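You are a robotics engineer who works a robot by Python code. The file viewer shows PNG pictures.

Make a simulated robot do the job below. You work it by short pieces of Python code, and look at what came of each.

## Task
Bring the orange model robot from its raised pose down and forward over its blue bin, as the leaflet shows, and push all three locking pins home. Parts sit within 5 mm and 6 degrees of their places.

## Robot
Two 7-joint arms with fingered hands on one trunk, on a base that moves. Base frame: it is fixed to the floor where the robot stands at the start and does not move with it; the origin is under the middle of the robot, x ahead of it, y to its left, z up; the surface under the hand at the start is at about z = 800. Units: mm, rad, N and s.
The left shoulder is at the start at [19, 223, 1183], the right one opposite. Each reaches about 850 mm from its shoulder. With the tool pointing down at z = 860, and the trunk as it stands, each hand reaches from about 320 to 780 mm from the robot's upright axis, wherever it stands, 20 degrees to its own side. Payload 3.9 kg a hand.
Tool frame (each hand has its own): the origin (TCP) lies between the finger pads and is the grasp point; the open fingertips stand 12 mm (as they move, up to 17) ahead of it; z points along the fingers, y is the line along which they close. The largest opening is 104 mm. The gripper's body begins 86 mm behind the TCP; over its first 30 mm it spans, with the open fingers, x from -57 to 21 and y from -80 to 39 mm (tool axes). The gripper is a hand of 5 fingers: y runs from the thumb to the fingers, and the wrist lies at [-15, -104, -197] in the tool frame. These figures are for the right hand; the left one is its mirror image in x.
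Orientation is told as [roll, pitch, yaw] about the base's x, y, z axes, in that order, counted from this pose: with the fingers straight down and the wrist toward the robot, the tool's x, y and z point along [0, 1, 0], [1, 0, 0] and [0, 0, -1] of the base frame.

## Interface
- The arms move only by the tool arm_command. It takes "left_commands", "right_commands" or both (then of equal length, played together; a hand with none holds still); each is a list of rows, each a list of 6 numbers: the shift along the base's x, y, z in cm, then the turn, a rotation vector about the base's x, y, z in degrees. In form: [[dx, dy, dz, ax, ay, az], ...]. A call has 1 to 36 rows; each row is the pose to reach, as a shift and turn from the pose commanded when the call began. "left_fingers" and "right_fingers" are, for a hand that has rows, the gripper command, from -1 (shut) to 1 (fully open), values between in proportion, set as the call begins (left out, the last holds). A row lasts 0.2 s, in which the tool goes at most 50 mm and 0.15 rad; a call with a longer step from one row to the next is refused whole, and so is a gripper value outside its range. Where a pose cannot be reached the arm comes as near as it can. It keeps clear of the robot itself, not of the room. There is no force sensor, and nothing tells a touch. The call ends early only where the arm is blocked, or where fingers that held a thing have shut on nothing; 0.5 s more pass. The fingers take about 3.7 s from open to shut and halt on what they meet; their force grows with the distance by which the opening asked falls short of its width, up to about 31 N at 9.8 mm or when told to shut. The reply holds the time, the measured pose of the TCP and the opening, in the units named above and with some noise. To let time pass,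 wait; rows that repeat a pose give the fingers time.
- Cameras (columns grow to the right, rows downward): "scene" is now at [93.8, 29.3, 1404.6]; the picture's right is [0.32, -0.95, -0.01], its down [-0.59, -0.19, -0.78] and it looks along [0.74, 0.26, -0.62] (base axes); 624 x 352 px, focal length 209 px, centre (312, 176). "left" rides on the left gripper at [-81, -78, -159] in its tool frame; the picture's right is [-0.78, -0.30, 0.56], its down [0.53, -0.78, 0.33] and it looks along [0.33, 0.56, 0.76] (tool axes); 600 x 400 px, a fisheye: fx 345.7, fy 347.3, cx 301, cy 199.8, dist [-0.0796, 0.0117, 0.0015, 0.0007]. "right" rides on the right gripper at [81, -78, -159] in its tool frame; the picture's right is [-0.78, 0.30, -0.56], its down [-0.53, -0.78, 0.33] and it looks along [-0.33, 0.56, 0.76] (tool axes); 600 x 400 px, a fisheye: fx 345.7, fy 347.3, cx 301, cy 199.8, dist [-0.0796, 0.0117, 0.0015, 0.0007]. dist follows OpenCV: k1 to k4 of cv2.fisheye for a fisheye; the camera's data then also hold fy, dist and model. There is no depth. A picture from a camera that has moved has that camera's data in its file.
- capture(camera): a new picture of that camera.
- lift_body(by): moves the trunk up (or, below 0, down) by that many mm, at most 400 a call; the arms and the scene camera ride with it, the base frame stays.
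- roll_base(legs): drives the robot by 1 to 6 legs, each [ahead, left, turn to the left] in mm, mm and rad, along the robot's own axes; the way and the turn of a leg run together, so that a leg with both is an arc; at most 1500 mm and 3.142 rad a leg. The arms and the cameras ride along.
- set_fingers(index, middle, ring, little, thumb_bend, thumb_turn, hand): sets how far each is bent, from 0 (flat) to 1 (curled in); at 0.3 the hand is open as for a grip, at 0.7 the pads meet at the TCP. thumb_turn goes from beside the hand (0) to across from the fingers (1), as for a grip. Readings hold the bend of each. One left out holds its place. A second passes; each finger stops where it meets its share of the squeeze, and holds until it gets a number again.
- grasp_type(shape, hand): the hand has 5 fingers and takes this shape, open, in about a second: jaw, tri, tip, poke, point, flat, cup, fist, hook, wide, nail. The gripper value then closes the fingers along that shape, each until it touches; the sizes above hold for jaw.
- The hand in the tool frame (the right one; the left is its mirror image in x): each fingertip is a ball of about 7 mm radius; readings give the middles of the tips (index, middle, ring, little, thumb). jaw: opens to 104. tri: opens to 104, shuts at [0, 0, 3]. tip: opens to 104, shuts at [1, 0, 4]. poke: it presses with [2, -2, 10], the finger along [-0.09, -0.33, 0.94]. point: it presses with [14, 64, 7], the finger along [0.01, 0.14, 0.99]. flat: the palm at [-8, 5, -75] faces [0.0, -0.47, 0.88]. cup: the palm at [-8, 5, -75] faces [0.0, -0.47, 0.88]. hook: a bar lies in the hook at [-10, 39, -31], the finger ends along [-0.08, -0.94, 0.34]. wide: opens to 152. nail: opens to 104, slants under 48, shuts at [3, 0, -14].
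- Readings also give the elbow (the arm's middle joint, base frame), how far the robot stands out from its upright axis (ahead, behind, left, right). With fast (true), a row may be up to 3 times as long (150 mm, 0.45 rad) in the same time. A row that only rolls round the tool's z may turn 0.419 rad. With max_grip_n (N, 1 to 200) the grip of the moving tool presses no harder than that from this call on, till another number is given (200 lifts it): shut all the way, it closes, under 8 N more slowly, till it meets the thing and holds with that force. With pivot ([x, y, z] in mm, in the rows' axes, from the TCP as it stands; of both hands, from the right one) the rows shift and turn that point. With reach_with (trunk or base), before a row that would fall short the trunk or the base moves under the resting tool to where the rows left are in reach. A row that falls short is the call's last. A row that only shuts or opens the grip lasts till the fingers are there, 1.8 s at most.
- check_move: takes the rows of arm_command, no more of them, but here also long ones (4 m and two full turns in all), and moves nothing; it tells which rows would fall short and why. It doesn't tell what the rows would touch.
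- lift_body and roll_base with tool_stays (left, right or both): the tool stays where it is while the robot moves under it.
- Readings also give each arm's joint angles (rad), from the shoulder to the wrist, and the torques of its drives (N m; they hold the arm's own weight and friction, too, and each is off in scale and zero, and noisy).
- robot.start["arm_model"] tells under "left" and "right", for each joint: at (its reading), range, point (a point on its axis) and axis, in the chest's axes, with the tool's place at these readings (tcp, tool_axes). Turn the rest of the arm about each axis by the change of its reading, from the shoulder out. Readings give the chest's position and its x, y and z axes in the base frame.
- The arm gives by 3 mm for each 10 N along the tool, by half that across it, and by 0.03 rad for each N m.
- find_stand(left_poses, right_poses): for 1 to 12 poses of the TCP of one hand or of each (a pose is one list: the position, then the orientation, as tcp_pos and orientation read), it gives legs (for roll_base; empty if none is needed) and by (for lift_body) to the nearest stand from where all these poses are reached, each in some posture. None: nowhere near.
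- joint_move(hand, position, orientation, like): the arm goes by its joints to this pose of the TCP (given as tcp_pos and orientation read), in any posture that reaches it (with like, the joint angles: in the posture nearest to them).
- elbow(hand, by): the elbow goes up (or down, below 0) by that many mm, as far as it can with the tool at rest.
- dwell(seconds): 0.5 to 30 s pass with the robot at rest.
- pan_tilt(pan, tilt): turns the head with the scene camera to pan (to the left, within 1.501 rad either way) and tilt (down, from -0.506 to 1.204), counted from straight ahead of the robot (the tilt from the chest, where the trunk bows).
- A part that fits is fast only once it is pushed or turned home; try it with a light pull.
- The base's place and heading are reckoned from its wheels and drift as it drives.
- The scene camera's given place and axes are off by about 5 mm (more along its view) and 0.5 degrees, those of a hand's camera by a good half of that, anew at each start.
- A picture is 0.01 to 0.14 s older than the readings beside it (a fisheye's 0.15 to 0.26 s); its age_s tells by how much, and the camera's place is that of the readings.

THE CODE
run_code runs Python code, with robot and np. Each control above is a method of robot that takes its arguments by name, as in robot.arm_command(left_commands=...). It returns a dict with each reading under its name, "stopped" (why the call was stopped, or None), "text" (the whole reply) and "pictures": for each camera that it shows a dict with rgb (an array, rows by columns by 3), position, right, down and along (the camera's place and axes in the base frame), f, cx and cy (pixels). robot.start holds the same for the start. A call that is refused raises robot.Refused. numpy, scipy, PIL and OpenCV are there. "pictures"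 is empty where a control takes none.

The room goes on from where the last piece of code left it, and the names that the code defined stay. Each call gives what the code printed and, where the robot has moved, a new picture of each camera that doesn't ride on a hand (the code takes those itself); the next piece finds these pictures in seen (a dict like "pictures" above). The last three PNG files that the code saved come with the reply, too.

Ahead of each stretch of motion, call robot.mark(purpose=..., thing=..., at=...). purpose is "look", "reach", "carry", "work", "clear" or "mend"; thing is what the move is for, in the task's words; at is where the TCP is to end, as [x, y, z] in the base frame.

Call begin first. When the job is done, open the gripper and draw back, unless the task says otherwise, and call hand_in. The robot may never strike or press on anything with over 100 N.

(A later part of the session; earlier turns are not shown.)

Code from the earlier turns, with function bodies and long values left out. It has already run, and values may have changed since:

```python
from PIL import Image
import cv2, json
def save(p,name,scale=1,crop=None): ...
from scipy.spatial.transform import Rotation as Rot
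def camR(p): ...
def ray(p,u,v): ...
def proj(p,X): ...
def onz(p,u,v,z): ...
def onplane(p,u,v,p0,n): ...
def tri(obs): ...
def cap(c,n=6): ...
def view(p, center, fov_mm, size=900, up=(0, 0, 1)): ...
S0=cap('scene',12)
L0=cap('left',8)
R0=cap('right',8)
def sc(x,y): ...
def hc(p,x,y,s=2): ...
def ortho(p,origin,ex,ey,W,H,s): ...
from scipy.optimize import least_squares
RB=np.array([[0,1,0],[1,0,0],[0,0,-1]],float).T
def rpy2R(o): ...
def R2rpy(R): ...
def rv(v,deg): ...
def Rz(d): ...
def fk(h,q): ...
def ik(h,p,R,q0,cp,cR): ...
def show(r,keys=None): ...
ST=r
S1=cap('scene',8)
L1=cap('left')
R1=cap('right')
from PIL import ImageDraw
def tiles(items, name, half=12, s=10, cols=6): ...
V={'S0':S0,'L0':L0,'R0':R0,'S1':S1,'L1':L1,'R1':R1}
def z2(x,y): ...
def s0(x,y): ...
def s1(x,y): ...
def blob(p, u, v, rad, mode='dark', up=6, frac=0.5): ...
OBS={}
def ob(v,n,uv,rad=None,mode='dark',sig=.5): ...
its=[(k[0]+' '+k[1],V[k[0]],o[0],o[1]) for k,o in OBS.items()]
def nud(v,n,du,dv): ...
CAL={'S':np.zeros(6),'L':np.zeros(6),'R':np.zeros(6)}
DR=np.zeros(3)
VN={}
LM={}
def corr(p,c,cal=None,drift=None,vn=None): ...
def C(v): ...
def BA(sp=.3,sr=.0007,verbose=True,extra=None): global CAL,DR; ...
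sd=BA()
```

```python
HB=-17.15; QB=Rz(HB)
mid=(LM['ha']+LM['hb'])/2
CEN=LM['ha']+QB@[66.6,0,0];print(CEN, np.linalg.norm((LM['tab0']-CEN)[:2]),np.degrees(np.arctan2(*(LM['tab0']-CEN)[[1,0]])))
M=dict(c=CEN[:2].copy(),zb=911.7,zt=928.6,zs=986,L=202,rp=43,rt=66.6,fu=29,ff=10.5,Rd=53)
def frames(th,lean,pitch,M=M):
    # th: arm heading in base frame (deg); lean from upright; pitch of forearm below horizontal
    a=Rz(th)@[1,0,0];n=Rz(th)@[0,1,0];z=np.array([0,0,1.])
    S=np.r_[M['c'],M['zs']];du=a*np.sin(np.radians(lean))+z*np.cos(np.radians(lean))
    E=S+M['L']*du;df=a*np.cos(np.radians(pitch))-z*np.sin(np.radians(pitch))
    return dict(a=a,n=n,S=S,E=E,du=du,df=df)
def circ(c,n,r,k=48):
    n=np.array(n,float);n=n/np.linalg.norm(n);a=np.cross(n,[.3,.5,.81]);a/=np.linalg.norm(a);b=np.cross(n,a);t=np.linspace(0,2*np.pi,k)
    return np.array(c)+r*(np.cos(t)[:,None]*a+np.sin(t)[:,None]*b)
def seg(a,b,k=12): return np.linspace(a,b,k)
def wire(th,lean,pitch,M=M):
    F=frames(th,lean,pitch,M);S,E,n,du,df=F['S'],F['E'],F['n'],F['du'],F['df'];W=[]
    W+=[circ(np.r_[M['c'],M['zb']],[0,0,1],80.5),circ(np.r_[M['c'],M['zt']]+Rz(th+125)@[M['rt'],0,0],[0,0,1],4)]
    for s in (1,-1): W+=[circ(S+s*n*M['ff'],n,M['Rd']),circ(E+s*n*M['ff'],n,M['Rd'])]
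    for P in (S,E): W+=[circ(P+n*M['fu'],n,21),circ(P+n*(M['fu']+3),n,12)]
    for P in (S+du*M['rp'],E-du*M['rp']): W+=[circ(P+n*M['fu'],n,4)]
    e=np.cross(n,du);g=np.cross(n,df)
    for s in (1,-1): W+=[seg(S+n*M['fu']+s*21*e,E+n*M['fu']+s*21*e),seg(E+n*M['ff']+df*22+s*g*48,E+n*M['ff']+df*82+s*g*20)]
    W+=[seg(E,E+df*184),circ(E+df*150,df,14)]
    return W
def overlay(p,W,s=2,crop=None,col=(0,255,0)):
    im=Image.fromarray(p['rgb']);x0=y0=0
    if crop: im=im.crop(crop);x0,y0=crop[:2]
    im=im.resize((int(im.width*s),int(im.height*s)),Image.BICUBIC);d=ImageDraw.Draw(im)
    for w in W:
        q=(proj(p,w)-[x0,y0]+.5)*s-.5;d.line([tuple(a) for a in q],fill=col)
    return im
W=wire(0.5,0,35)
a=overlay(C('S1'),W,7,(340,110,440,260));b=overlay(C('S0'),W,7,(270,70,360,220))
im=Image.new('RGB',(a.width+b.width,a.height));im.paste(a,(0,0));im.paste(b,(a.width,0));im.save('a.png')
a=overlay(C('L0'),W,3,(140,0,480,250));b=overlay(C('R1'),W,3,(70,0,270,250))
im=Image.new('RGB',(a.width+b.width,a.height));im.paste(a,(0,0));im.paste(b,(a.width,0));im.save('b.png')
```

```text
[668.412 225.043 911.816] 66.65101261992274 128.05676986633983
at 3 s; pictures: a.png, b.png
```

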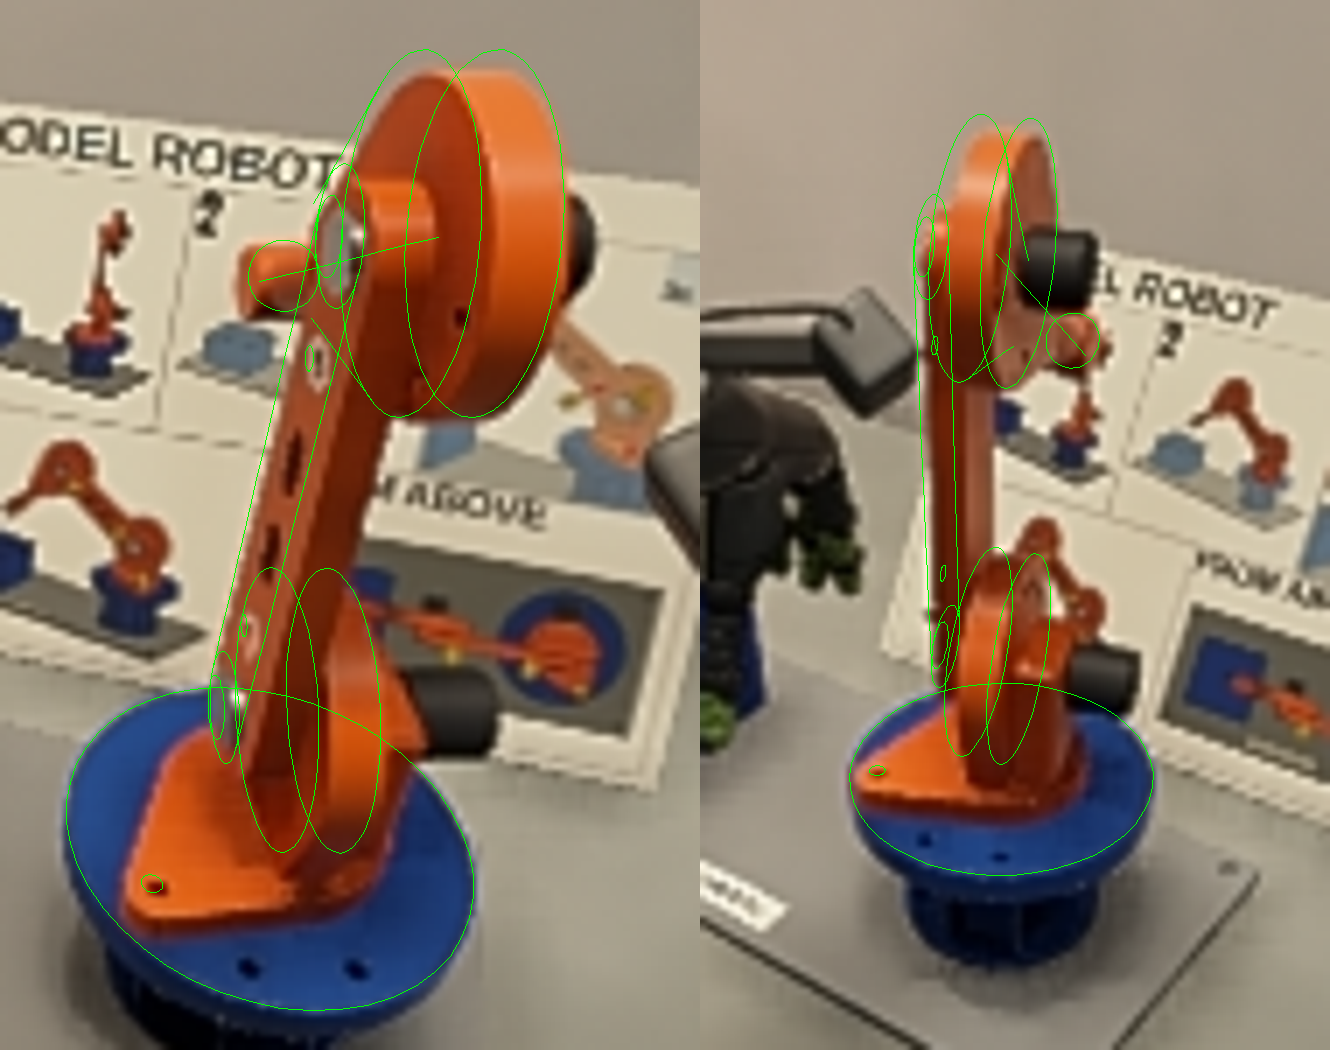

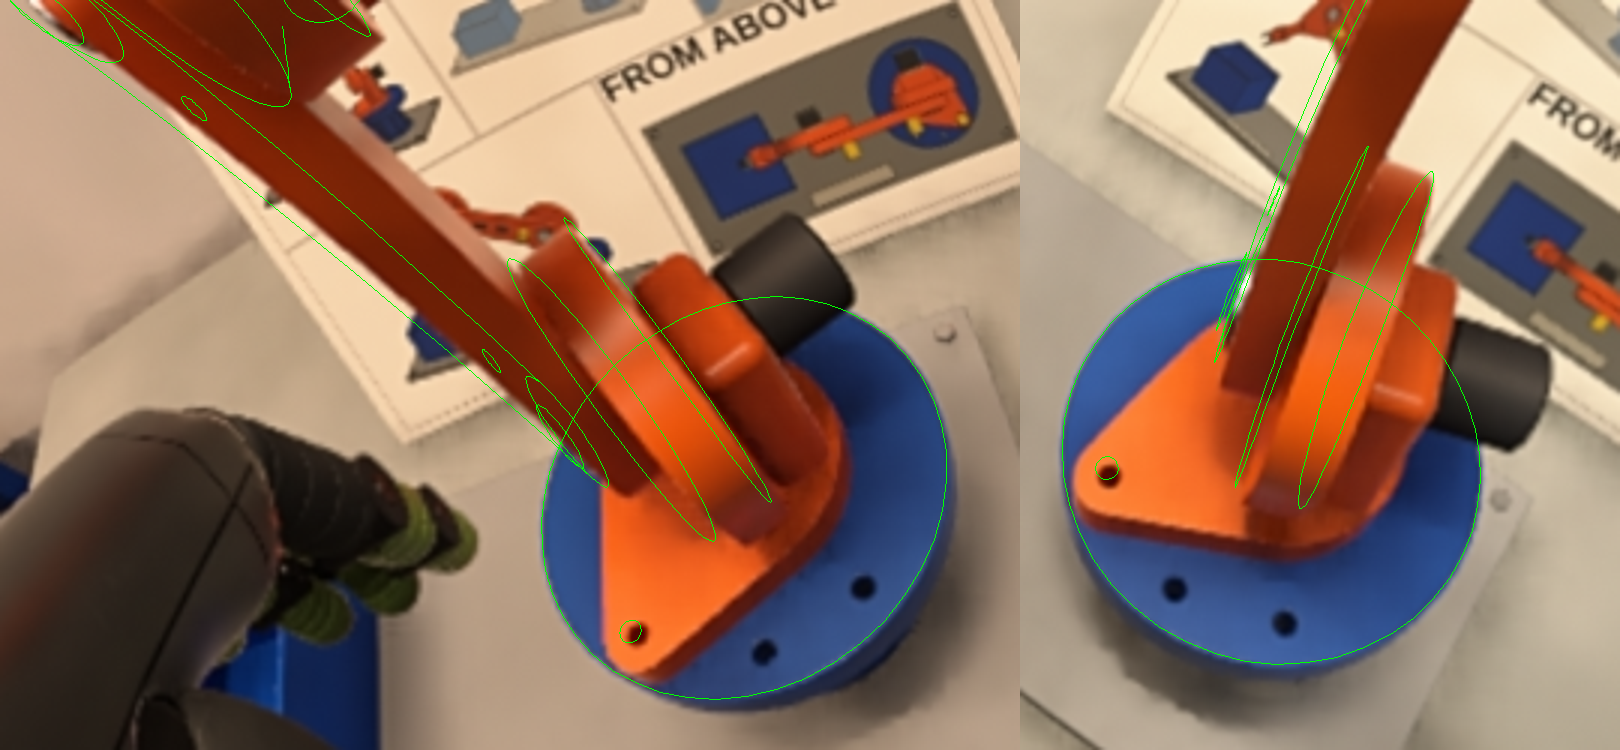

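```python
from scipy.spatial.transform import Slerp, RotationSpline
from scipy.interpolate import CubicSpline, PchipInterpolator
M.update(zs=981,fu=27.5,ff=9.5,Rd=51)
TC={'left':[],'right':[]}
def addtc(h,rd,p):
    R=rpy2R(rd[h+'_orientation']);Rc=camR(p)
    TC[h].append((Rc.T@(np.array(rd[h+'_tcp_pos'])-p['position']),Rc.T@R))
for h,a,b in (('left',L0,L1),('right',R0,R1)): addtc(h,robot.start,a);addtc(h,ST,b)
def tc(h): return np.mean([t[0] for t in TC[h]],0),Rot.from_matrix([t[1] for t in TC[h]]).mean().as_matrix()
def tool_of(h,p):
    t,R=tc(h);Rc=camR(p);return p['position']+Rc@t,Rc@R
def pose(h): return tool_of(h,robot.capture(camera=h)['pictures'][h])
def cam_at(h,pos,R):
    t,Q=tc(h);Rc=R@Q.T;q=dict(V[h[0].upper()+'1']);q.update(position=np.array(pos)-Rc@t,right=Rc[:,0],down=Rc[:,1],along=Rc[:,2]);return q
def sample(fun,vmax=40,wmax=.12,ease=True,nmin=1):
    ss=np.linspace(0,1,301);PP=[fun(s) for s in ss]
    c=np.r_[0,np.cumsum([max(np.linalg.norm(b[0]-a[0])/vmax,Rot.from_matrix(b[1]@a[1].T).magnitude()/wmax,1e-9) for a,b in zip(PP,PP[1:])])]
    n=max(nmin,int(np.ceil(c[-1]+(1.8 if ease and c[-1]>1 else 0))))
    w=np.ones(n)
    if ease and n>=4: w[0]=w[-1]=.35;w[1]=w[-2]=.75
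    elif ease and n==3: w[0]=w[-1]=.5
    t=np.cumsum(w)/w.sum()*c[-1]
    return [fun(float(np.interp(x,c,ss))) for x in t]
def spline(wps):
    P=np.array([w[0] for w in wps],float);Rs=Rot.from_matrix([w[1] for w in wps])
    d=[max(np.linalg.norm(P[i+1]-P[i]),300*(Rs[i+1]*Rs[i].inv()).magnitude(),1e-6) for i in range(len(P)-1)]
    t=np.r_[0,np.cumsum(d)];t/=t[-1]
    f=PchipInterpolator(t,P);g=PchipInterpolator(t,(Rs*Rs[0].inv()).as_rotvec())
    return lambda s:(f(s),(Rot.from_rotvec(g(s))*Rs[0]).as_matrix())
def rows_of(path,p0,R0):
    return [[float(x) for x in np.r_[(p-p0)/10,np.degrees(Rot.from_matrix(R@R0.T).as_rotvec())]] for p,R in path]
def plan(h,wps,**k):
    p0,R0=pose(h);path=sample(spline([(p0,R0)]+list(wps)),**k);return rows_of(path,p0,R0),path
def after(r):
    global ST;ST=r
    for h in ('left','right'): addtc(h,r,robot.capture(camera=h)['pictures'][h])
    return r
def go(h,wps,fingers=None,hold=0,grip=None,**k):
    rows,path=plan(h,wps,**k);rows+=[rows[-1]]*hold
    kw={h+'_commands':rows}
    if fingers is not None: kw[h+'_fingers']=fingers
    if grip is not None: kw['max_grip_n']=grip
    r=after(robot.arm_command(**kw));p,R=pose(h)
    print('rows',len(rows),'stopped',r['stopped'],'t',r['time'],'err',np.round(p-path[-1][0],2),np.round(np.degrees(Rot.from_matrix(R@path[-1][1].T).as_rotvec()),2),'width',r[h+'_width'])
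    return r
NV=[1]
def snap(cams='SLR',n=6):
    NV[0]+=1
    for c in cams: V[c+str(NV[0])]=cap({'S':'scene','L':'left','R':'right'}[c],n if c!='R' else 2*n)
    print('views',NV[0]);return str(NV[0])
def Lgrasp(th,lean,pitch,g=68,t0=10,p0=35):
    F=frames(th,lean,pitch)
    return F['E']+g*F['df'], rv(F['n'],t0+pitch-p0)@Rz(th-90)@RB
G,RG=Lgrasp(3,0,35);print(G,RG[:,2],R2rpy(RG))
look=(np.array([735,385,1215.]),rv([0,1,0],5)@Rz(-68)@RB)
pre=(G-100*RG[:,2]+[-5,10,0],RG)
rows,path=plan('left',[look,pre,(G,RG)])
print(len(rows),robot.check_move(left_commands=rows)['text'])
q=np.array(ST['left_joint angles']);cp=np.array(ST['chest position']);cR=np.array(ST['chest axes']).T
for p,R in path[::2]+[path[-1]]:
    q,e,pts=ik('left',p,R,q,cp,cR);print(np.round(p),q,round(e,1))
Ge,RGe=Lgrasp(72.85,60,50)
a=overlay(cam_at('left',*look),wire(3,0,35),1.3);b=overlay(cam_at('left',*pre),wire(3,0,35),1.3);c=overlay(cam_at('left',G,RG),wire(3,0,35),1.3);d=overlay(cam_at('left',Ge,RGe),wire(72.85,60,50),1.3)
def grid(ims,name,cols=2):
    w=max(i.width for i in ims);h=max(i.height for i in ims);o=Image.new('RGB',(w*min(cols,len(ims)),h*((len(ims)+cols-1)//cols)))
    for k,i in enumerate(ims): o.paste(i,((k%cols)*w,(k//cols)*h))
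    o.save(name)
grid([a,b,c,d],'a.png')
```

```text
[ 724.038  227.959 1143.997] [-0.173 -0.009 -0.985] [-0.175  0.    -1.518]
16 every row is in reach
left fingertips at the last pose, as now bent (base frame): [[720.0, 169.0, 1144.0], [736.0, 169.0, 1140.0], [754.0, 168.0, 1141.0], [771.0, 172.0, 1157.0], [719.0, 286.0, 1144.0]]
[ 775.  504. 1070.] [ 1.406  0.943 -1.032  1.782  1.106 -1.476  0.694] 0.0
[ 762.  492. 1111.] [ 1.597  0.96  -1.16   1.737  1.328 -1.417  0.509] 0.0
[ 748.  466. 1154.] [ 1.747  0.901 -1.231  1.635  1.544 -1.411  0.288] 0.0
[ 738.  426. 1192.] [ 1.844  0.776 -1.267  1.473  1.725 -1.437  0.071] 0.0
[ 735.  372. 1219.] [ 1.89   0.584 -1.271  1.227  1.864 -1.492 -0.16 ] 0.0
[ 736.  296. 1235.] [ 1.907  0.302 -1.244  0.856  1.932 -1.563 -0.381] 0.0
[ 734.  233. 1225.] [ 1.909  0.036 -1.191  0.473  1.91  -1.613 -0.58 ] 0.0
[ 726.  228. 1157.] [ 1.754  0.169 -1.209  0.809  1.876 -1.471 -0.462] 0.0
[ 724.  228. 1144.] [ 1.726  0.187 -1.21   0.855  1.865 -1.448 -0.449] 0.0
at 3 s; pictures: scene, a.png
```

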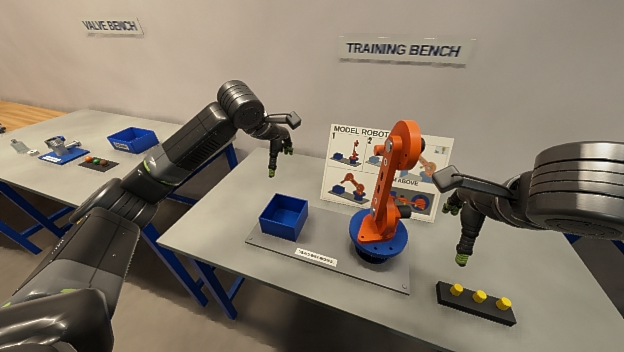

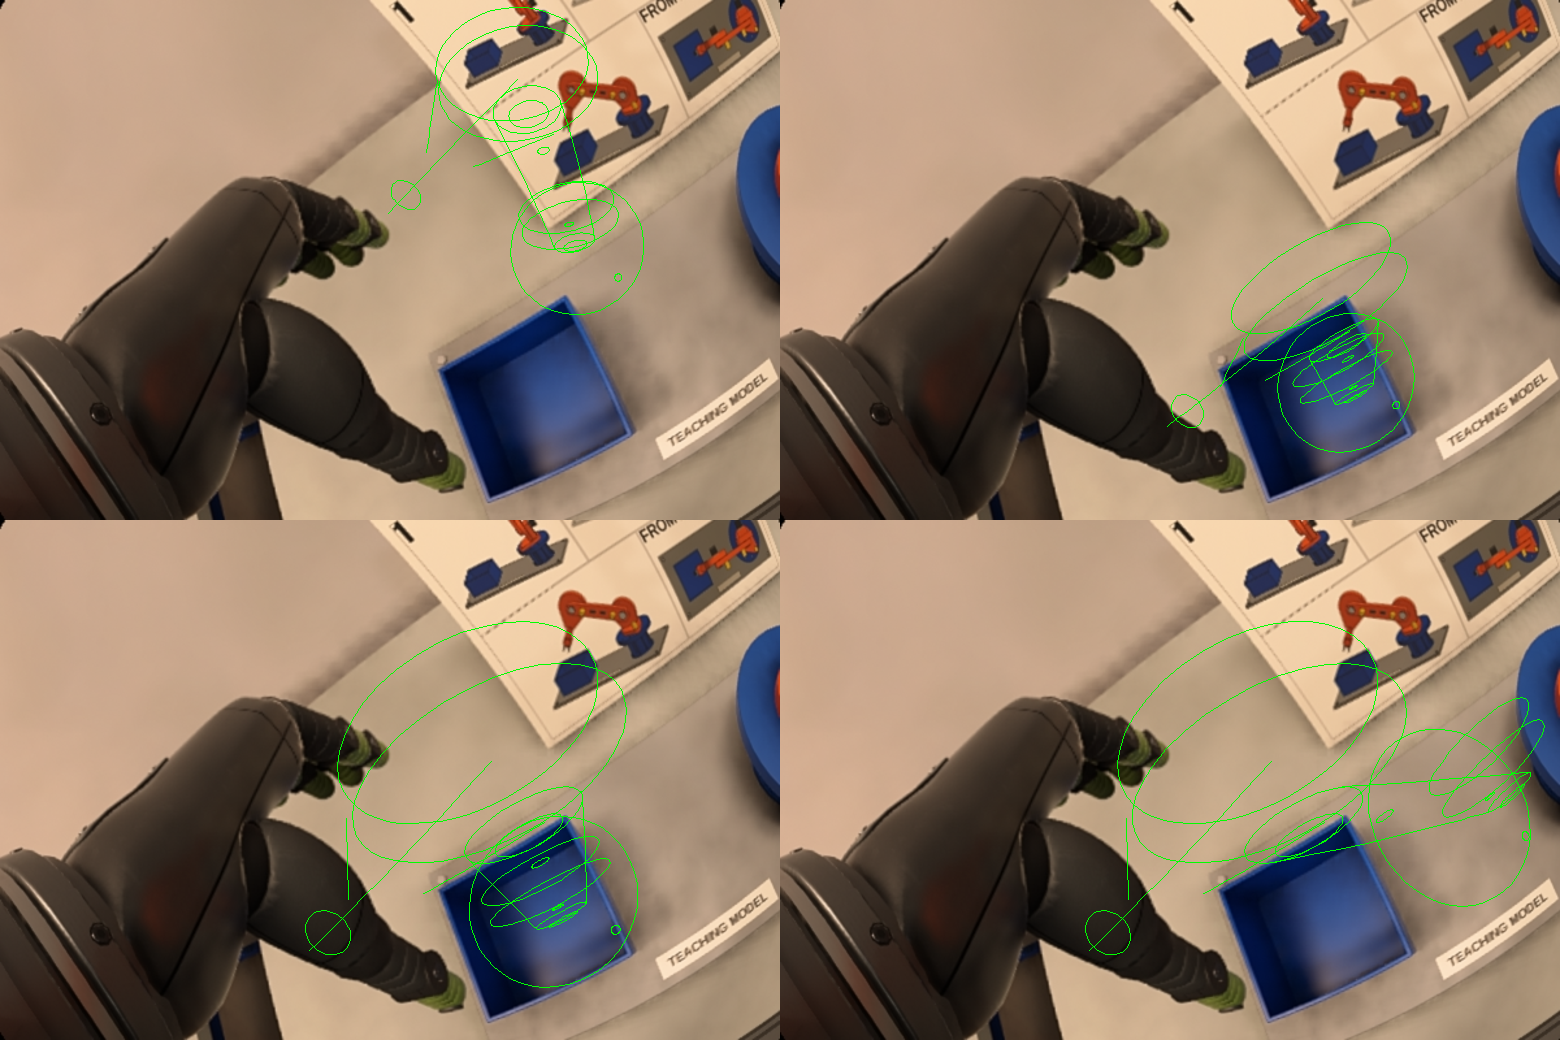

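```python
look=(np.array([738,410,1180.]),rv([0,1,0],5)@Rz(-74)@RB)
print(proj(cam_at('left',*look),[frames(3,0,35)['E'],frames(3,0,35)['S']]))
robot.mark(purpose='reach',thing='orange model robot',at=[round(float(x)) for x in G])
r=after(robot.grasp_type(shape='tri',hand='left'));show(r,['left_f','left_b','left_w'])
r=go('left',[((760,480,1120),Rz(-45)@RB),look],fingers=0.2,vmax=45,wmax=.135);show(r,['left','chest'])
k=snap('SL');save(V['L'+k],'l.png',2.5)
```

```text
[[360.613  15.82 ]
 [417.694 137.926]]
stopped None
left_width 102.0
left_bend [0.31, 0.3, 0.92, 0.92, 0.3, 0.97]
left_fingertips [[-9.0, 57.6, 3.4], [9.0, 59.1, 4.6], [25.0, -7.9, -50.5], [36.2, -9.6, -55.1], [-0.1, -59.0, 2.6]]
rows 10 stopped None t 6.7 err [-0.56 -3.59  1.45] [ 0.12 -0.07  0.29] width 61.7
stopped None
left_tcp_pos [736.9, 407.1, 1180.4]
left_orientation [-0.083, 0.028, -1.286]
left_width 61.7
left_shape tri
left_bend [0.46, 0.46, 0.95, 0.96, 0.47, 1.0]
left_fingertips [[-8.7, 37.5, 4.1], [7.2, 38.0, 4.2], [25.1, -7.0, -55.3], [37.0, -7.5, -62.1], [-0.7, -38.6, 2.3]]
left_joint angles [1.524, 0.546, -0.703, 1.333, 1.515, -1.768, -0.209]
left_joint torques [15.93, 0.95, 6.9, 2.74, 0.35, 1.18, -0.03]
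left_elbow [582.4, 674.0, 1174.6]
left joints allow a turn about the tool's z of [0.873, -2.793]
trunk travel left (down, up) [-298.0, 93.0]
chest position [165.7, 403.7, 1184.3]
chest axes [[0.9569, -0.2884, -0.0343], [0.2885, 0.9575, 0.0], [0.0328, -0.0099, 0.9994]]
views 2
at 7 s; pictures: scene, l.png
```

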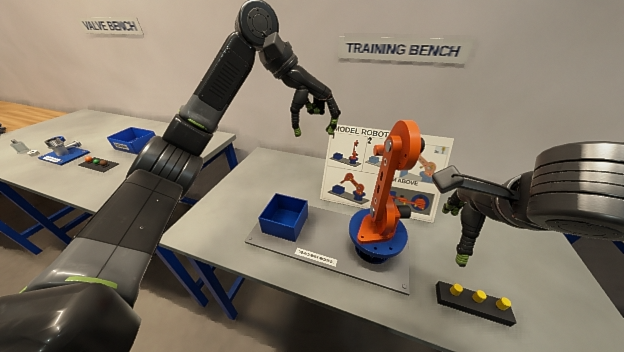

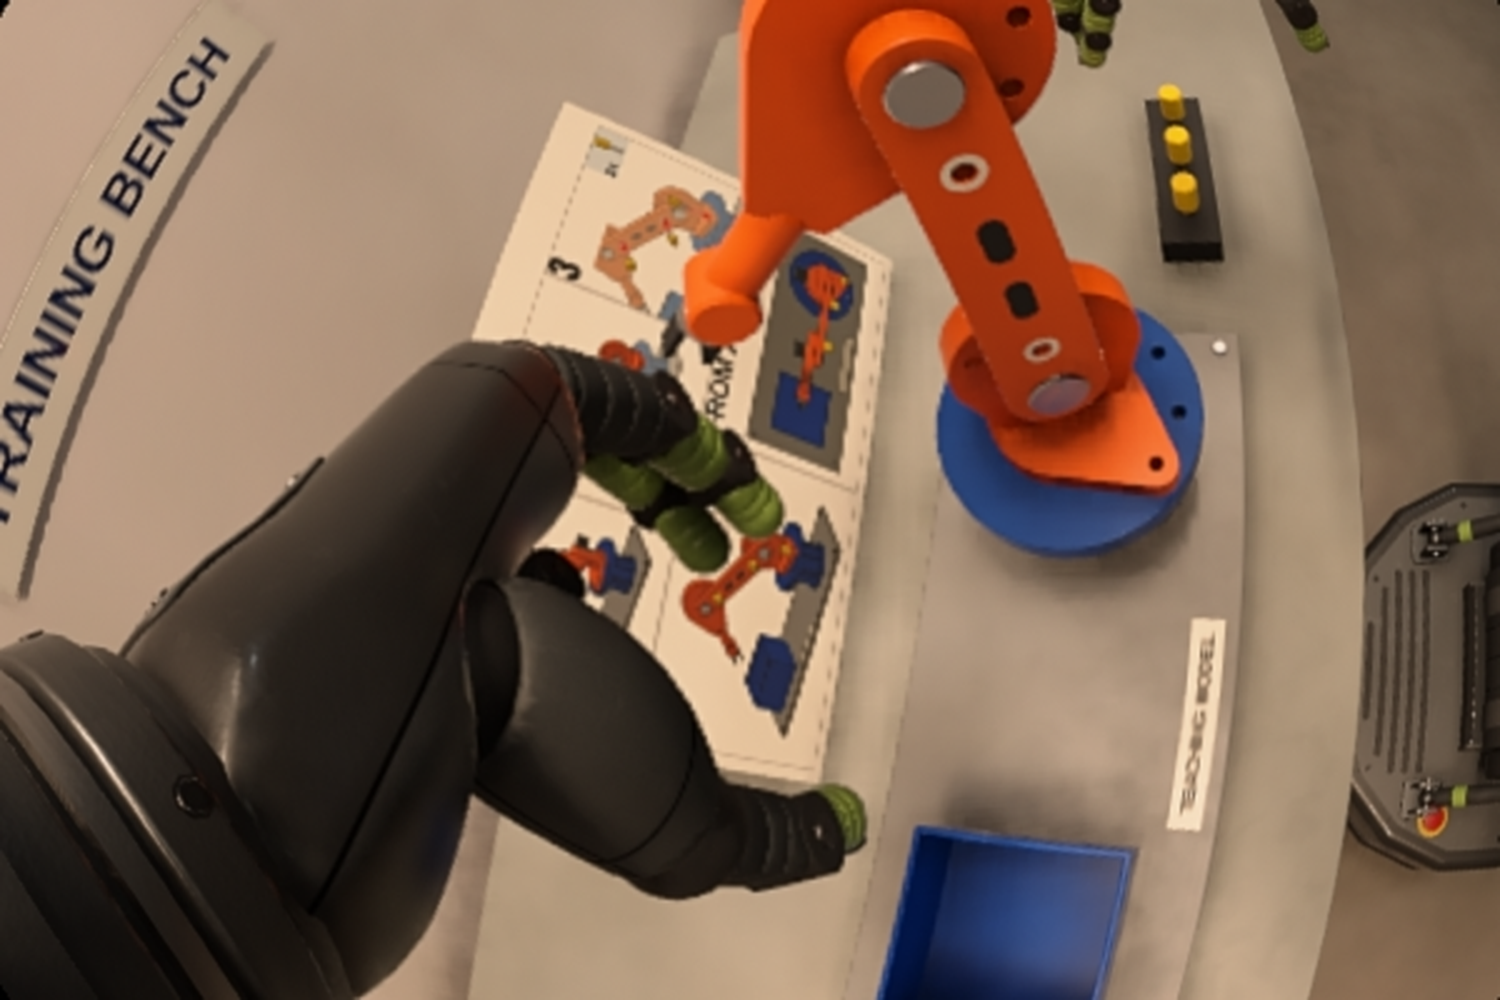

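```python
def z25(x,y): return ((x+.5)/2.5-.5,(y+.5)/2.5-.5)
ob('L2','ha',z25(1178,411),6);ob('L2','hb',z25(1158,352),6);ob('L2','tab0',z25(1156,463),6);ob('L2','scFR',z25(1219,346),6,'bright')
for n,uv in dict(p1=(1184,181),p2=(1176,135),p3=(1169,93),labBR=(1193,618),labFR=(1226,620),labFL=(1200,831),labBL=(1167,828)).items(): ob('L2',n,z25(*uv))
for n,uv in dict(lfTR=(565,101),lfBR=(893,258),lfBL=(821,783),binBR=(916,826),binFR=(1137,848)).items(): ob('L2',n,z25(*uv),sig=.8)
ob('L2','eh0',z25(964,173),16,'blue');ob('L2','sh0',z25(1041,349),11,'blue');ob('L2','ecap0',z25(923,96));ob('L2','scap0',z25(1059,396))
ob('L2','e2_0',z25(1018,16),9);ob('L2','e1_0',z25(1012,88),8)
def s1b(x,y): return (350+(x+.5)/10-.5,110+(y+.5)/10-.5)
ob('S1','eh0',s1b(354,518));ob('S1','sh0',s1b(254,910));ob('S1','ecap0',s1b(380,362));ob('S1','scap0',s1b(224,1020));ob('S1','e2_0',s1b(560,454),3)
its=[(k[0]+' '+k[1],V[k[0]],o[0],o[1]) for k,o in OBS.items() if k[0]=='L2' or (k[0]=='S1' and k[1].endswith('0'))]
tiles(its,'a.png',half=16,s=6,cols=7)
sd=BA()
for n in LM: print(n,np.round(LM[n],1),np.round(sd[n],1))
F=frames(3,0,35)
ims=[]
for off in (9.5,27.5):
    im=Image.fromarray(ortho(C('L2'),F['S']+F['n']*off+F['a']*170+[0,0,260],-F['a'],[0,0,-1],240,330,3.5));ims.append(im)
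grid(ims,'b.png')
```

```text
L0 rms 0.35 [] [-0.1  0.1  0.1  0.2  0.1  0.1]
L1 rms 0.29 [] [ 0.1 -0.1  0.  -0.3 -0.2 -0. ]
L2 rms 0.34 [('binFR', [-1.8, 0.1])] [-0.1  0.  -0.1  0.2  0.1 -0.1]
R0 rms 0.41 [] [ 0.  -0.1 -0.  -0.2  0.  -0.1]
R1 rms 0.22 [] [0.  0.1 0.  0.2 0.  0. ]
S0 rms 0.20 [] [ 0.1 -0.   0.  -0.1 -0.3 -0.2]
S1 rms 0.26 [] [-0.   0.  -0.1  0.1  0.2  0.2]
S [ 5.1  2.1  2.1  5.6  4.1 -2. ] [2.1 2.8 3.2 3.2 3.3 3.3]
L [ 0.2 -1.  -0.2 -0.1  3.5 -1.7] [1.5 1.5 2.1 2.7 2.6 3. ]
R [ 2.9  1.2  2.5 -4.7 -2.1  0.3] [2.  1.9 2.1 3.1 2.7 2.8]
drift [-1.182  1.824  0.003]
binBL [834.1 547.6 889.4] [2.6 1.9 4.8]
binBR [797.9 430.4 890.6] [1.7 1.1 4.2]
binFL [717.9 583.7 889.1] [1.5 2.1 5.1]
binFR [680.2 465.1 890.9] [1.1 1.  4.6]
ha [605.  240.9 909.7] [1.2 1.6 3.5]
hb [605.1 200.8 909.9] [1.3 1.9 3.5]
labBL [662.  458.6 816. ] [0.9 0.9 4.4]
labBR [623.3 334.1 817.5] [1.  1.2 3.9]
labFL [640.9 465.4 816.1] [0.9 0.9 4.4]
labFR [602.3 340.8 814.6] [1.1 1.2 4.1]
lfBL [891.8 385.8 806.1] [2.4 1.4 4.6]
lfBR [776.8 -15.8 812.7] [2.6 3.6 4.6]
lfTR [ 920.5  -55.  1070.3] [3.6 4.2 3.5]
p1 [529.9  45.  865.6] [1.9 3.1 3.8]
p2 [515.8  -2.4 864.9] [2.1 3.4 4. ]
p3 [501.  -50.1 865.3] [2.2 3.7 4. ]
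scBR [730.7 102.5 819.4] [2.1 2.7 4.4]
scFL [689.6 613.8 821. ] [4.9 3.7 7.3]
scFR [549.9 158.3 820. ] [1.5 2.3 4.1]
tab0 [627.9 274.  926.2] [1.  1.4 3.3]
e2_0 [ 629.   227.5 1184.1] [1.2 1.8 2.6]
ecap0 [ 668.3  250.3 1182.8] [1.2 2.  2.8]
eh0 [ 667.8  248.1 1143.2] [1.2 1.9 2.8]
scap0 [668.  249.3 981.1] [1.2 1.9 3.7]
sh0 [ 667.7  248.  1023.4] [1.1 1.9 3.4]
at 7 s; pictures: a.png, b.png
```

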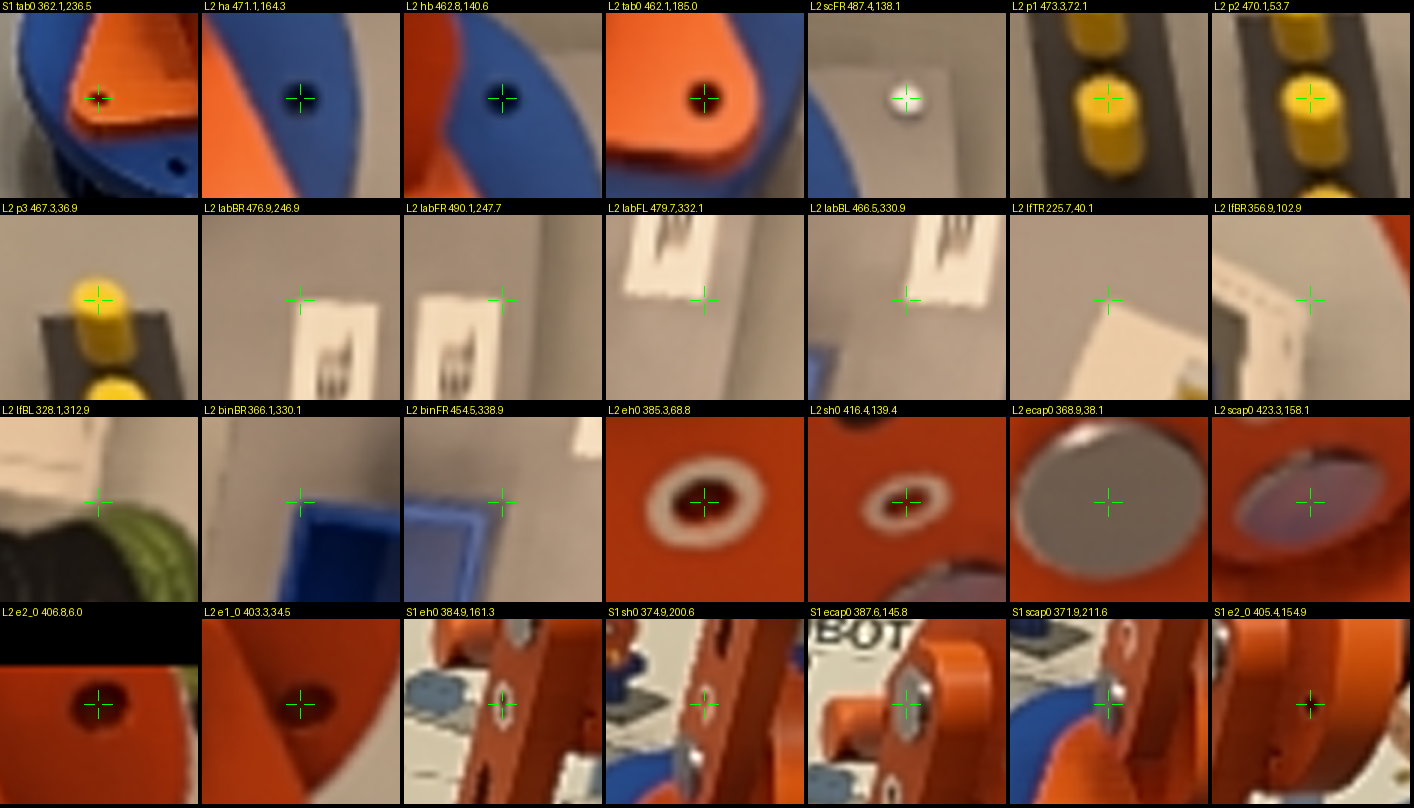

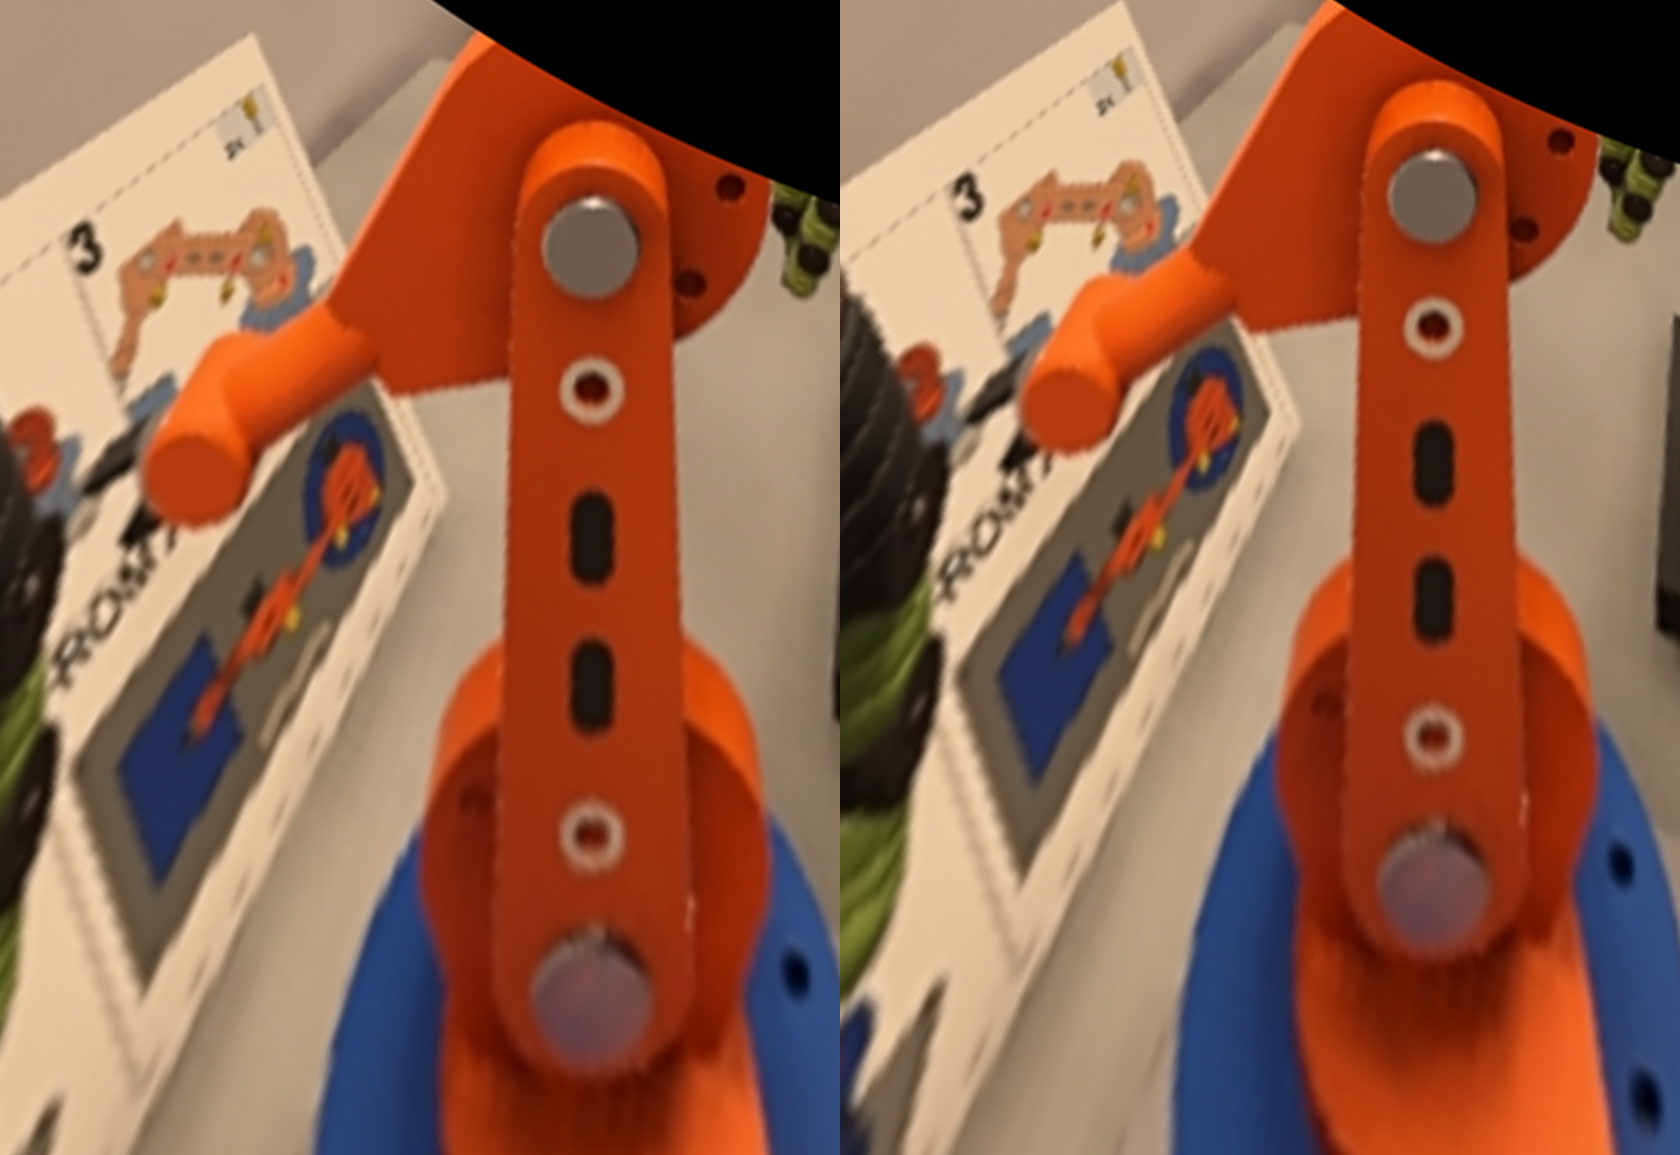

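```python
nud('L2','binFR',-1.5,.3);nud('L2','labFR',0,-.6);nud('L2','labFL',0,-.5);nud('L2','labBL',0,.3);nud('L2','labBR',0,-.3)
# blue disc rim
def edgepts(p,c,n,r,angs,dr=4,fn=None,e1=None):
    n=np.array(n,float);a=np.array(e1,float) if e1 is not None else np.array([1,0,0.]);a=a-n*(a@n);a/=np.linalg.norm(a);b=np.cross(n,a);out=[]
    img=p['rgb'].astype(np.float32)
    for t in np.radians(angs):
        d=np.cos(t)*a+np.sin(t)*b;rs=np.linspace(r-dr,r+dr,81);q=proj(p,c+rs[:,None]*d).astype(np.float32)
        v=cv2.remap(img,q[None,:,0],q[None,:,1],cv2.INTER_CUBIC)[0]
        dv=v[-8:].mean(0)-v[:8].mean(0)
        if np.linalg.norm(dv)<25: continue
        g=(v-v[:8].mean(0))@dv/(dv@dv);i=np.argmax(g>.5)
        if i==0: continue
        rr=np.interp(.5,g[i-1:i+1],rs[i-1:i+1]);out.append(c+rr*d)
    return np.array(out)
def fitcirc(P):
    s=least_squares(lambda x:np.hypot(P[:,0]-x[0],P[:,1]-x[1])-x[2],[P[:,0].mean(),P[:,1].mean(),50],loss='soft_l1',f_scale=.3);return s.x,np.std(s.fun)
def level(X): return [(X['ha'][2]-X['hb'][2])/.1,(X['p1'][2]-X['p3'][2])/.2,(X['p1'][2]-X['p2'][2])/.2,(X['scFR'][2]-X['scBR'][2])/.3,(X['scFR'][2]-X['scFL'][2])/.3,(X['lfBL'][2]-X['lfBR'][2])/1.5]+[(X['labBL'][2]-X[n][2])/.3 for n in ('labBR','labFL','labFR')]+[(X['binBL'][2]-X[n][2])/.3 for n in ('binBR','binFL','binFR')]
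sd=BA(extra=level)
for n in LM: print(n,np.round(LM[n],1),np.round(sd[n],1))
for a,b in [('scFR','scBR'),('scFR','scFL'),('binFR','binFL'),('labFR','labFL'),('p3','p1')]:
    d=LM[b]-LM[a];print(a,b,np.degrees(np.arctan2(d[1],d[0])),np.linalg.norm(d))
CEN=LM['ha']+QB@[66.6,0,0]
PP=np.vstack([edgepts(C('L0'),CEN,[0,0,1],80.5,np.r_[-100:-62:4,55:100:4]),edgepts(C('R1'),CEN,[0,0,1],80.5,np.r_[-105:-75:4,45:90:4]),edgepts(C('L2'),CEN,[0,0,1],80.5,np.r_[-25:5:4,180:215:4])])
cc,e=fitcirc(PP);print(CEN,cc,e)
for n in ('ha','hb','tab0'):
    d=LM[n][:2]-cc[:2];print(n,np.linalg.norm(d),np.degrees(np.arctan2(d[1],d[0])))
```

```text
L0 rms 0.39 [] [-0.1  0.1  0.1  0.2  0.   0.1]
L1 rms 0.26 [] [ 0.1 -0.1 -0.  -0.3 -0.2 -0.1]
L2 rms 0.28 [] [-0.1  0.  -0.1  0.2  0.1 -0.1]
R0 rms 0.46 [('labBR', [-0.0, 1.3]), ('labFR', [-1.2, -0.4])] [ 0.  -0.1 -0.  -0.2  0.  -0.1]
R1 rms 0.24 [] [ 0.   0.1  0.   0.2 -0.   0.1]
S0 rms 0.21 [] [ 0.  -0.   0.  -0.1 -0.2 -0.2]
S1 rms 0.25 [] [-0.   0.  -0.   0.1  0.2  0.1]
S [ 5.3  2.1  2.7  6.1  4.  -1.3] [2.  2.7 3.2 3.1 3.3 3. ]
L [ 0.3 -1.5 -0.1 -0.7  3.1 -1.4] [1.5 1.5 2.1 2.6 2.5 3. ]
R [ 2.9  1.1  2.8 -4.2 -2.9  1.1] [2.  1.9 2.1 3.  2.6 2.8]
drift [-1.052  2.437  0.002]
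binBL [833.4 546.9 891.1] [2.  1.5 3.8]
binBR [797.9 430.3 891.1] [1.5 1.1 3.8]
binFL [717.7 582.7 891.1] [1.3 1.6 3.9]
binFR [680.9 465.  891.1] [1.  1.  3.8]
ha [605.1 241.2 910.5] [1.1 1.6 3.4]
hb [605.3 201.1 910.5] [1.2 1.9 3.4]
labBL [662.1 458.6 817.5] [0.9 0.9 3.8]
labBR [623.6 334.2 817.6] [1.  1.2 3.8]
labFL [641.  465.  817.5] [0.9 0.9 3.8]
labFR [601.9 340.3 817.4] [1.1 1.2 3.8]
lfBL [889.8 385.8 809.7] [2.3 1.4 4.3]
lfBR [778.1 -15.9 811.1] [2.5 3.5 4.3]
lfTR [ 920.3  -54.7 1070.4] [3.5 4.2 3.4]
p1 [530.3  45.5 865.7] [1.9 3.  3.7]
p2 [515.9  -1.7 865.7] [2.  3.3 3.7]
p3 [501.2 -49.3 865.7] [2.2 3.6 3.7]
scBR [730.2 103.1 820.6] [1.9 2.7 4. ]
scFL [690.9 614.1 820.7] [2.3 2.2 4. ]
scFR [550.1 158.7 820.7] [1.5 2.3 4. ]
tab0 [628.  274.1 926.9] [1.  1.4 3.3]
e2_0 [ 628.9  227.5 1184.3] [1.2 1.8 2.6]
ecap0 [ 668.2  250.3 1183. ] [1.2 1.9 2.7]
eh0 [ 667.7  248.2 1143.5] [1.1 1.8 2.8]
scap0 [668.  249.5 981.6] [1.2 1.9 3.7]
sh0 [ 667.7  248.2 1023.9] [1.1 1.8 3.4]
scFR scBR -17.156163361991393 188.4706037877247
scFR scFL 72.82683015805195 476.62223994177515
binFR binFL 72.61894949591543 123.34565883555645
labFR labFL 72.58639332875552 130.6365794087017
p3 p1 72.94715647085661 99.2357381573716
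[668.774 221.514 910.467] [668.742 221.306  80.943] 0.31890763235613956
ha 66.63101018531299 162.67141332833276
hb 66.59473492966167 -162.35621178253018
tab0 66.74381128554681 127.65840992327051
at 7 s; pictures: none, as the robot has not moved
```

```python
HB=-17.33;QB=Rz(HB)
M.update(c=cc[:2].copy(),zb=910.5,zt=926.9,zs=983.6,L=200,rp=40,rt=66.65,fu=27,ff=9)
F=frames(2.66,0,35);p=C('L2')
def inpl(p,uv,F,off):
    X=onplane(p,uv[0],uv[1],F['S']+F['n']*off,F['n'])-F['S'];return np.array([X@F['a'],X[2]])
for n,off in [('eh0',27),('sh0',27),('ecap0',29),('scap0',29),('ecap0',30),('scap0',30),('e1_0',9),('e2_0',9),('e1_0',8),('e2_0',8),('e1_0',10),('e2_0',10)]:
    print(n,off,inpl(p,OBS[('L2',n)],F,off))
ims=[]
def ortho_plane(p,F,off,c,half,s,marks=(),gain=None):
    im=ortho(p,F['S']+F['n']*off+F['a']*(c[0]+half)+[0,0,c[1]+half],-F['a'],[0,0,-1],2*half,2*half,s)
    if gain is not None:
        g=im[...,0].astype(float);im=np.repeat(np.clip((g-gain[0])/(gain[1]-gain[0])*255,0,255).astype(np.uint8)[...,None],3,2)
    im=Image.fromarray(im);d=ImageDraw.Draw(im)
    for (a,z,r) in marks:
        x,y=(c[0]+half-a)*s,(c[1]+half-z)*s;d.ellipse([x-r*s,y-r*s,x+r*s,y+r*s],outline=(0,255,0))
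    return im
sn=lambda d:np.sin(np.radians(d));cs=lambda d:np.cos(np.radians(d))
a=ortho_plane(p,F,9,(0,0),60,7,[(0,0,51),(40*sn(60),40*cs(60),4)],gain=(60,160))
b=ortho_plane(p,F,9,(15,180),84,5,[(0,200,51),(-40*sn(45),200-40*cs(45),4),(-40,200,4),(68*cs(35),200-68*sn(35),7)])
grid([a,b],'a.png')
```

```text
eh0 27 [  0.197 159.977]
sh0 27 [ 0.175 40.518]
ecap0 29 [  0.815 199.604]
scap0 29 [ 0.527 -0.707]
ecap0 30 [  0.777 200.414]
scap0 30 [0.491 1.072]
e1_0 9 [-27.193 173.533]
e2_0 9 [-39.392 201.253]
e1_0 8 [-27.282 172.68 ]
e2_0 8 [-39.535 200.522]
e1_0 10 [-27.105 174.387]
e2_0 10 [-39.25  201.984]
at 7 s; pictures: a.png
```

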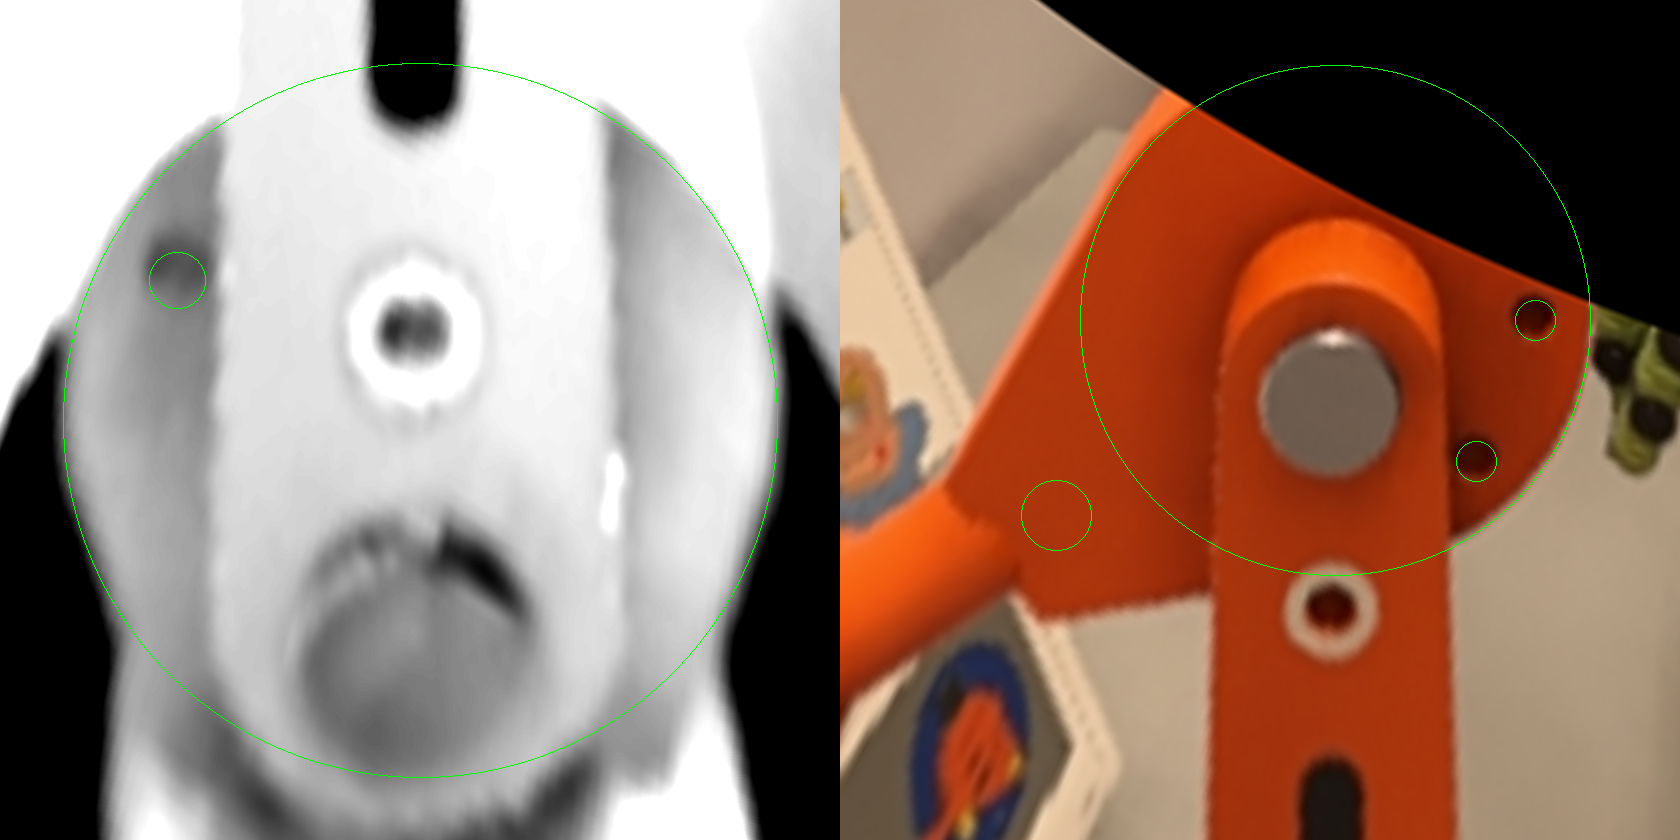

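```python
M.update(ff=8.5)
TH0=2.66;TH1=72.65
G,RG=Lgrasp(TH0,0,35)
pre=(G-70*RG[:,2],RG)
wps=[((742,300,1238),rv([0,1,0],9)@Rz(-85)@RB),((741,238,1238),RG),pre]
rows,path=plan('left',wps);print([np.round(p[0]).tolist() for p in path])
r=go('left',wps);show(r,['left','chest'])
k=snap('SLR')
grid([overlay(C('L'+k),wire(TH0,0,35),5,(280,120,540,380))],'l.png')
def hand_wire(h,rd=None):
    rd=rd or ST;p,R=pose(h);return p+np.array(rd[h+'_fingertips'])@R.T
def balls(p,pts,r=7): return [circ(x,x-p['position'],r) for x in pts]
grid([overlay(C('S'+k),wire(TH0,0,35)+balls(C('S'+k),hand_wire('left')),7,(320,40,460,180))],'s.png')
```

```text
[[738.0, 398.0, 1190.0], [740.0, 378.0, 1206.0], [741.0, 349.0, 1225.0], [742.0, 316.0, 1237.0], [742.0, 281.0, 1238.0], [741.0, 247.0, 1238.0], [739.0, 228.0, 1225.0], [737.0, 224.0, 1214.0]]
rows 8 stopped None t 8.8 err [ 1.55  1.45 -0.97] [-0.13  0.09 -0.31] width 61.8
stopped None
left_tcp_pos [738.4, 225.6, 1212.2]
left_orientation [-0.177, 0.0, -1.533]
left_width 61.8
left_shape tri
left_bend [0.46, 0.46, 0.95, 0.96, 0.47, 1.0]
left_fingertips [[-8.7, 37.5, 4.1], [7.2, 38.0, 4.2], [25.1, -7.0, -55.3], [37.0, -7.5, -62.1], [-0.7, -38.6, 2.3]]
left_joint angles [1.838, -0.019, -0.867, 0.442, 1.585, -1.681, -0.599]
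left_joint torques [18.18, 1.32, 4.09, 3.7, 0.58, 0.89, -0.04]
left_elbow [561.3, 493.3, 1269.9]
left joints allow a turn about the tool's z of [0.0, -1.92]
trunk travel left (down, up) [-298.0, 93.0]
chest position [165.8, 403.0, 1182.8]
chest axes [[0.9569, -0.2883, -0.0356], [0.2885, 0.9575, 0.0006], [0.0339, -0.0108, 0.9994]]
views 3
at 9 s; pictures: scene, l.png, s.png
```

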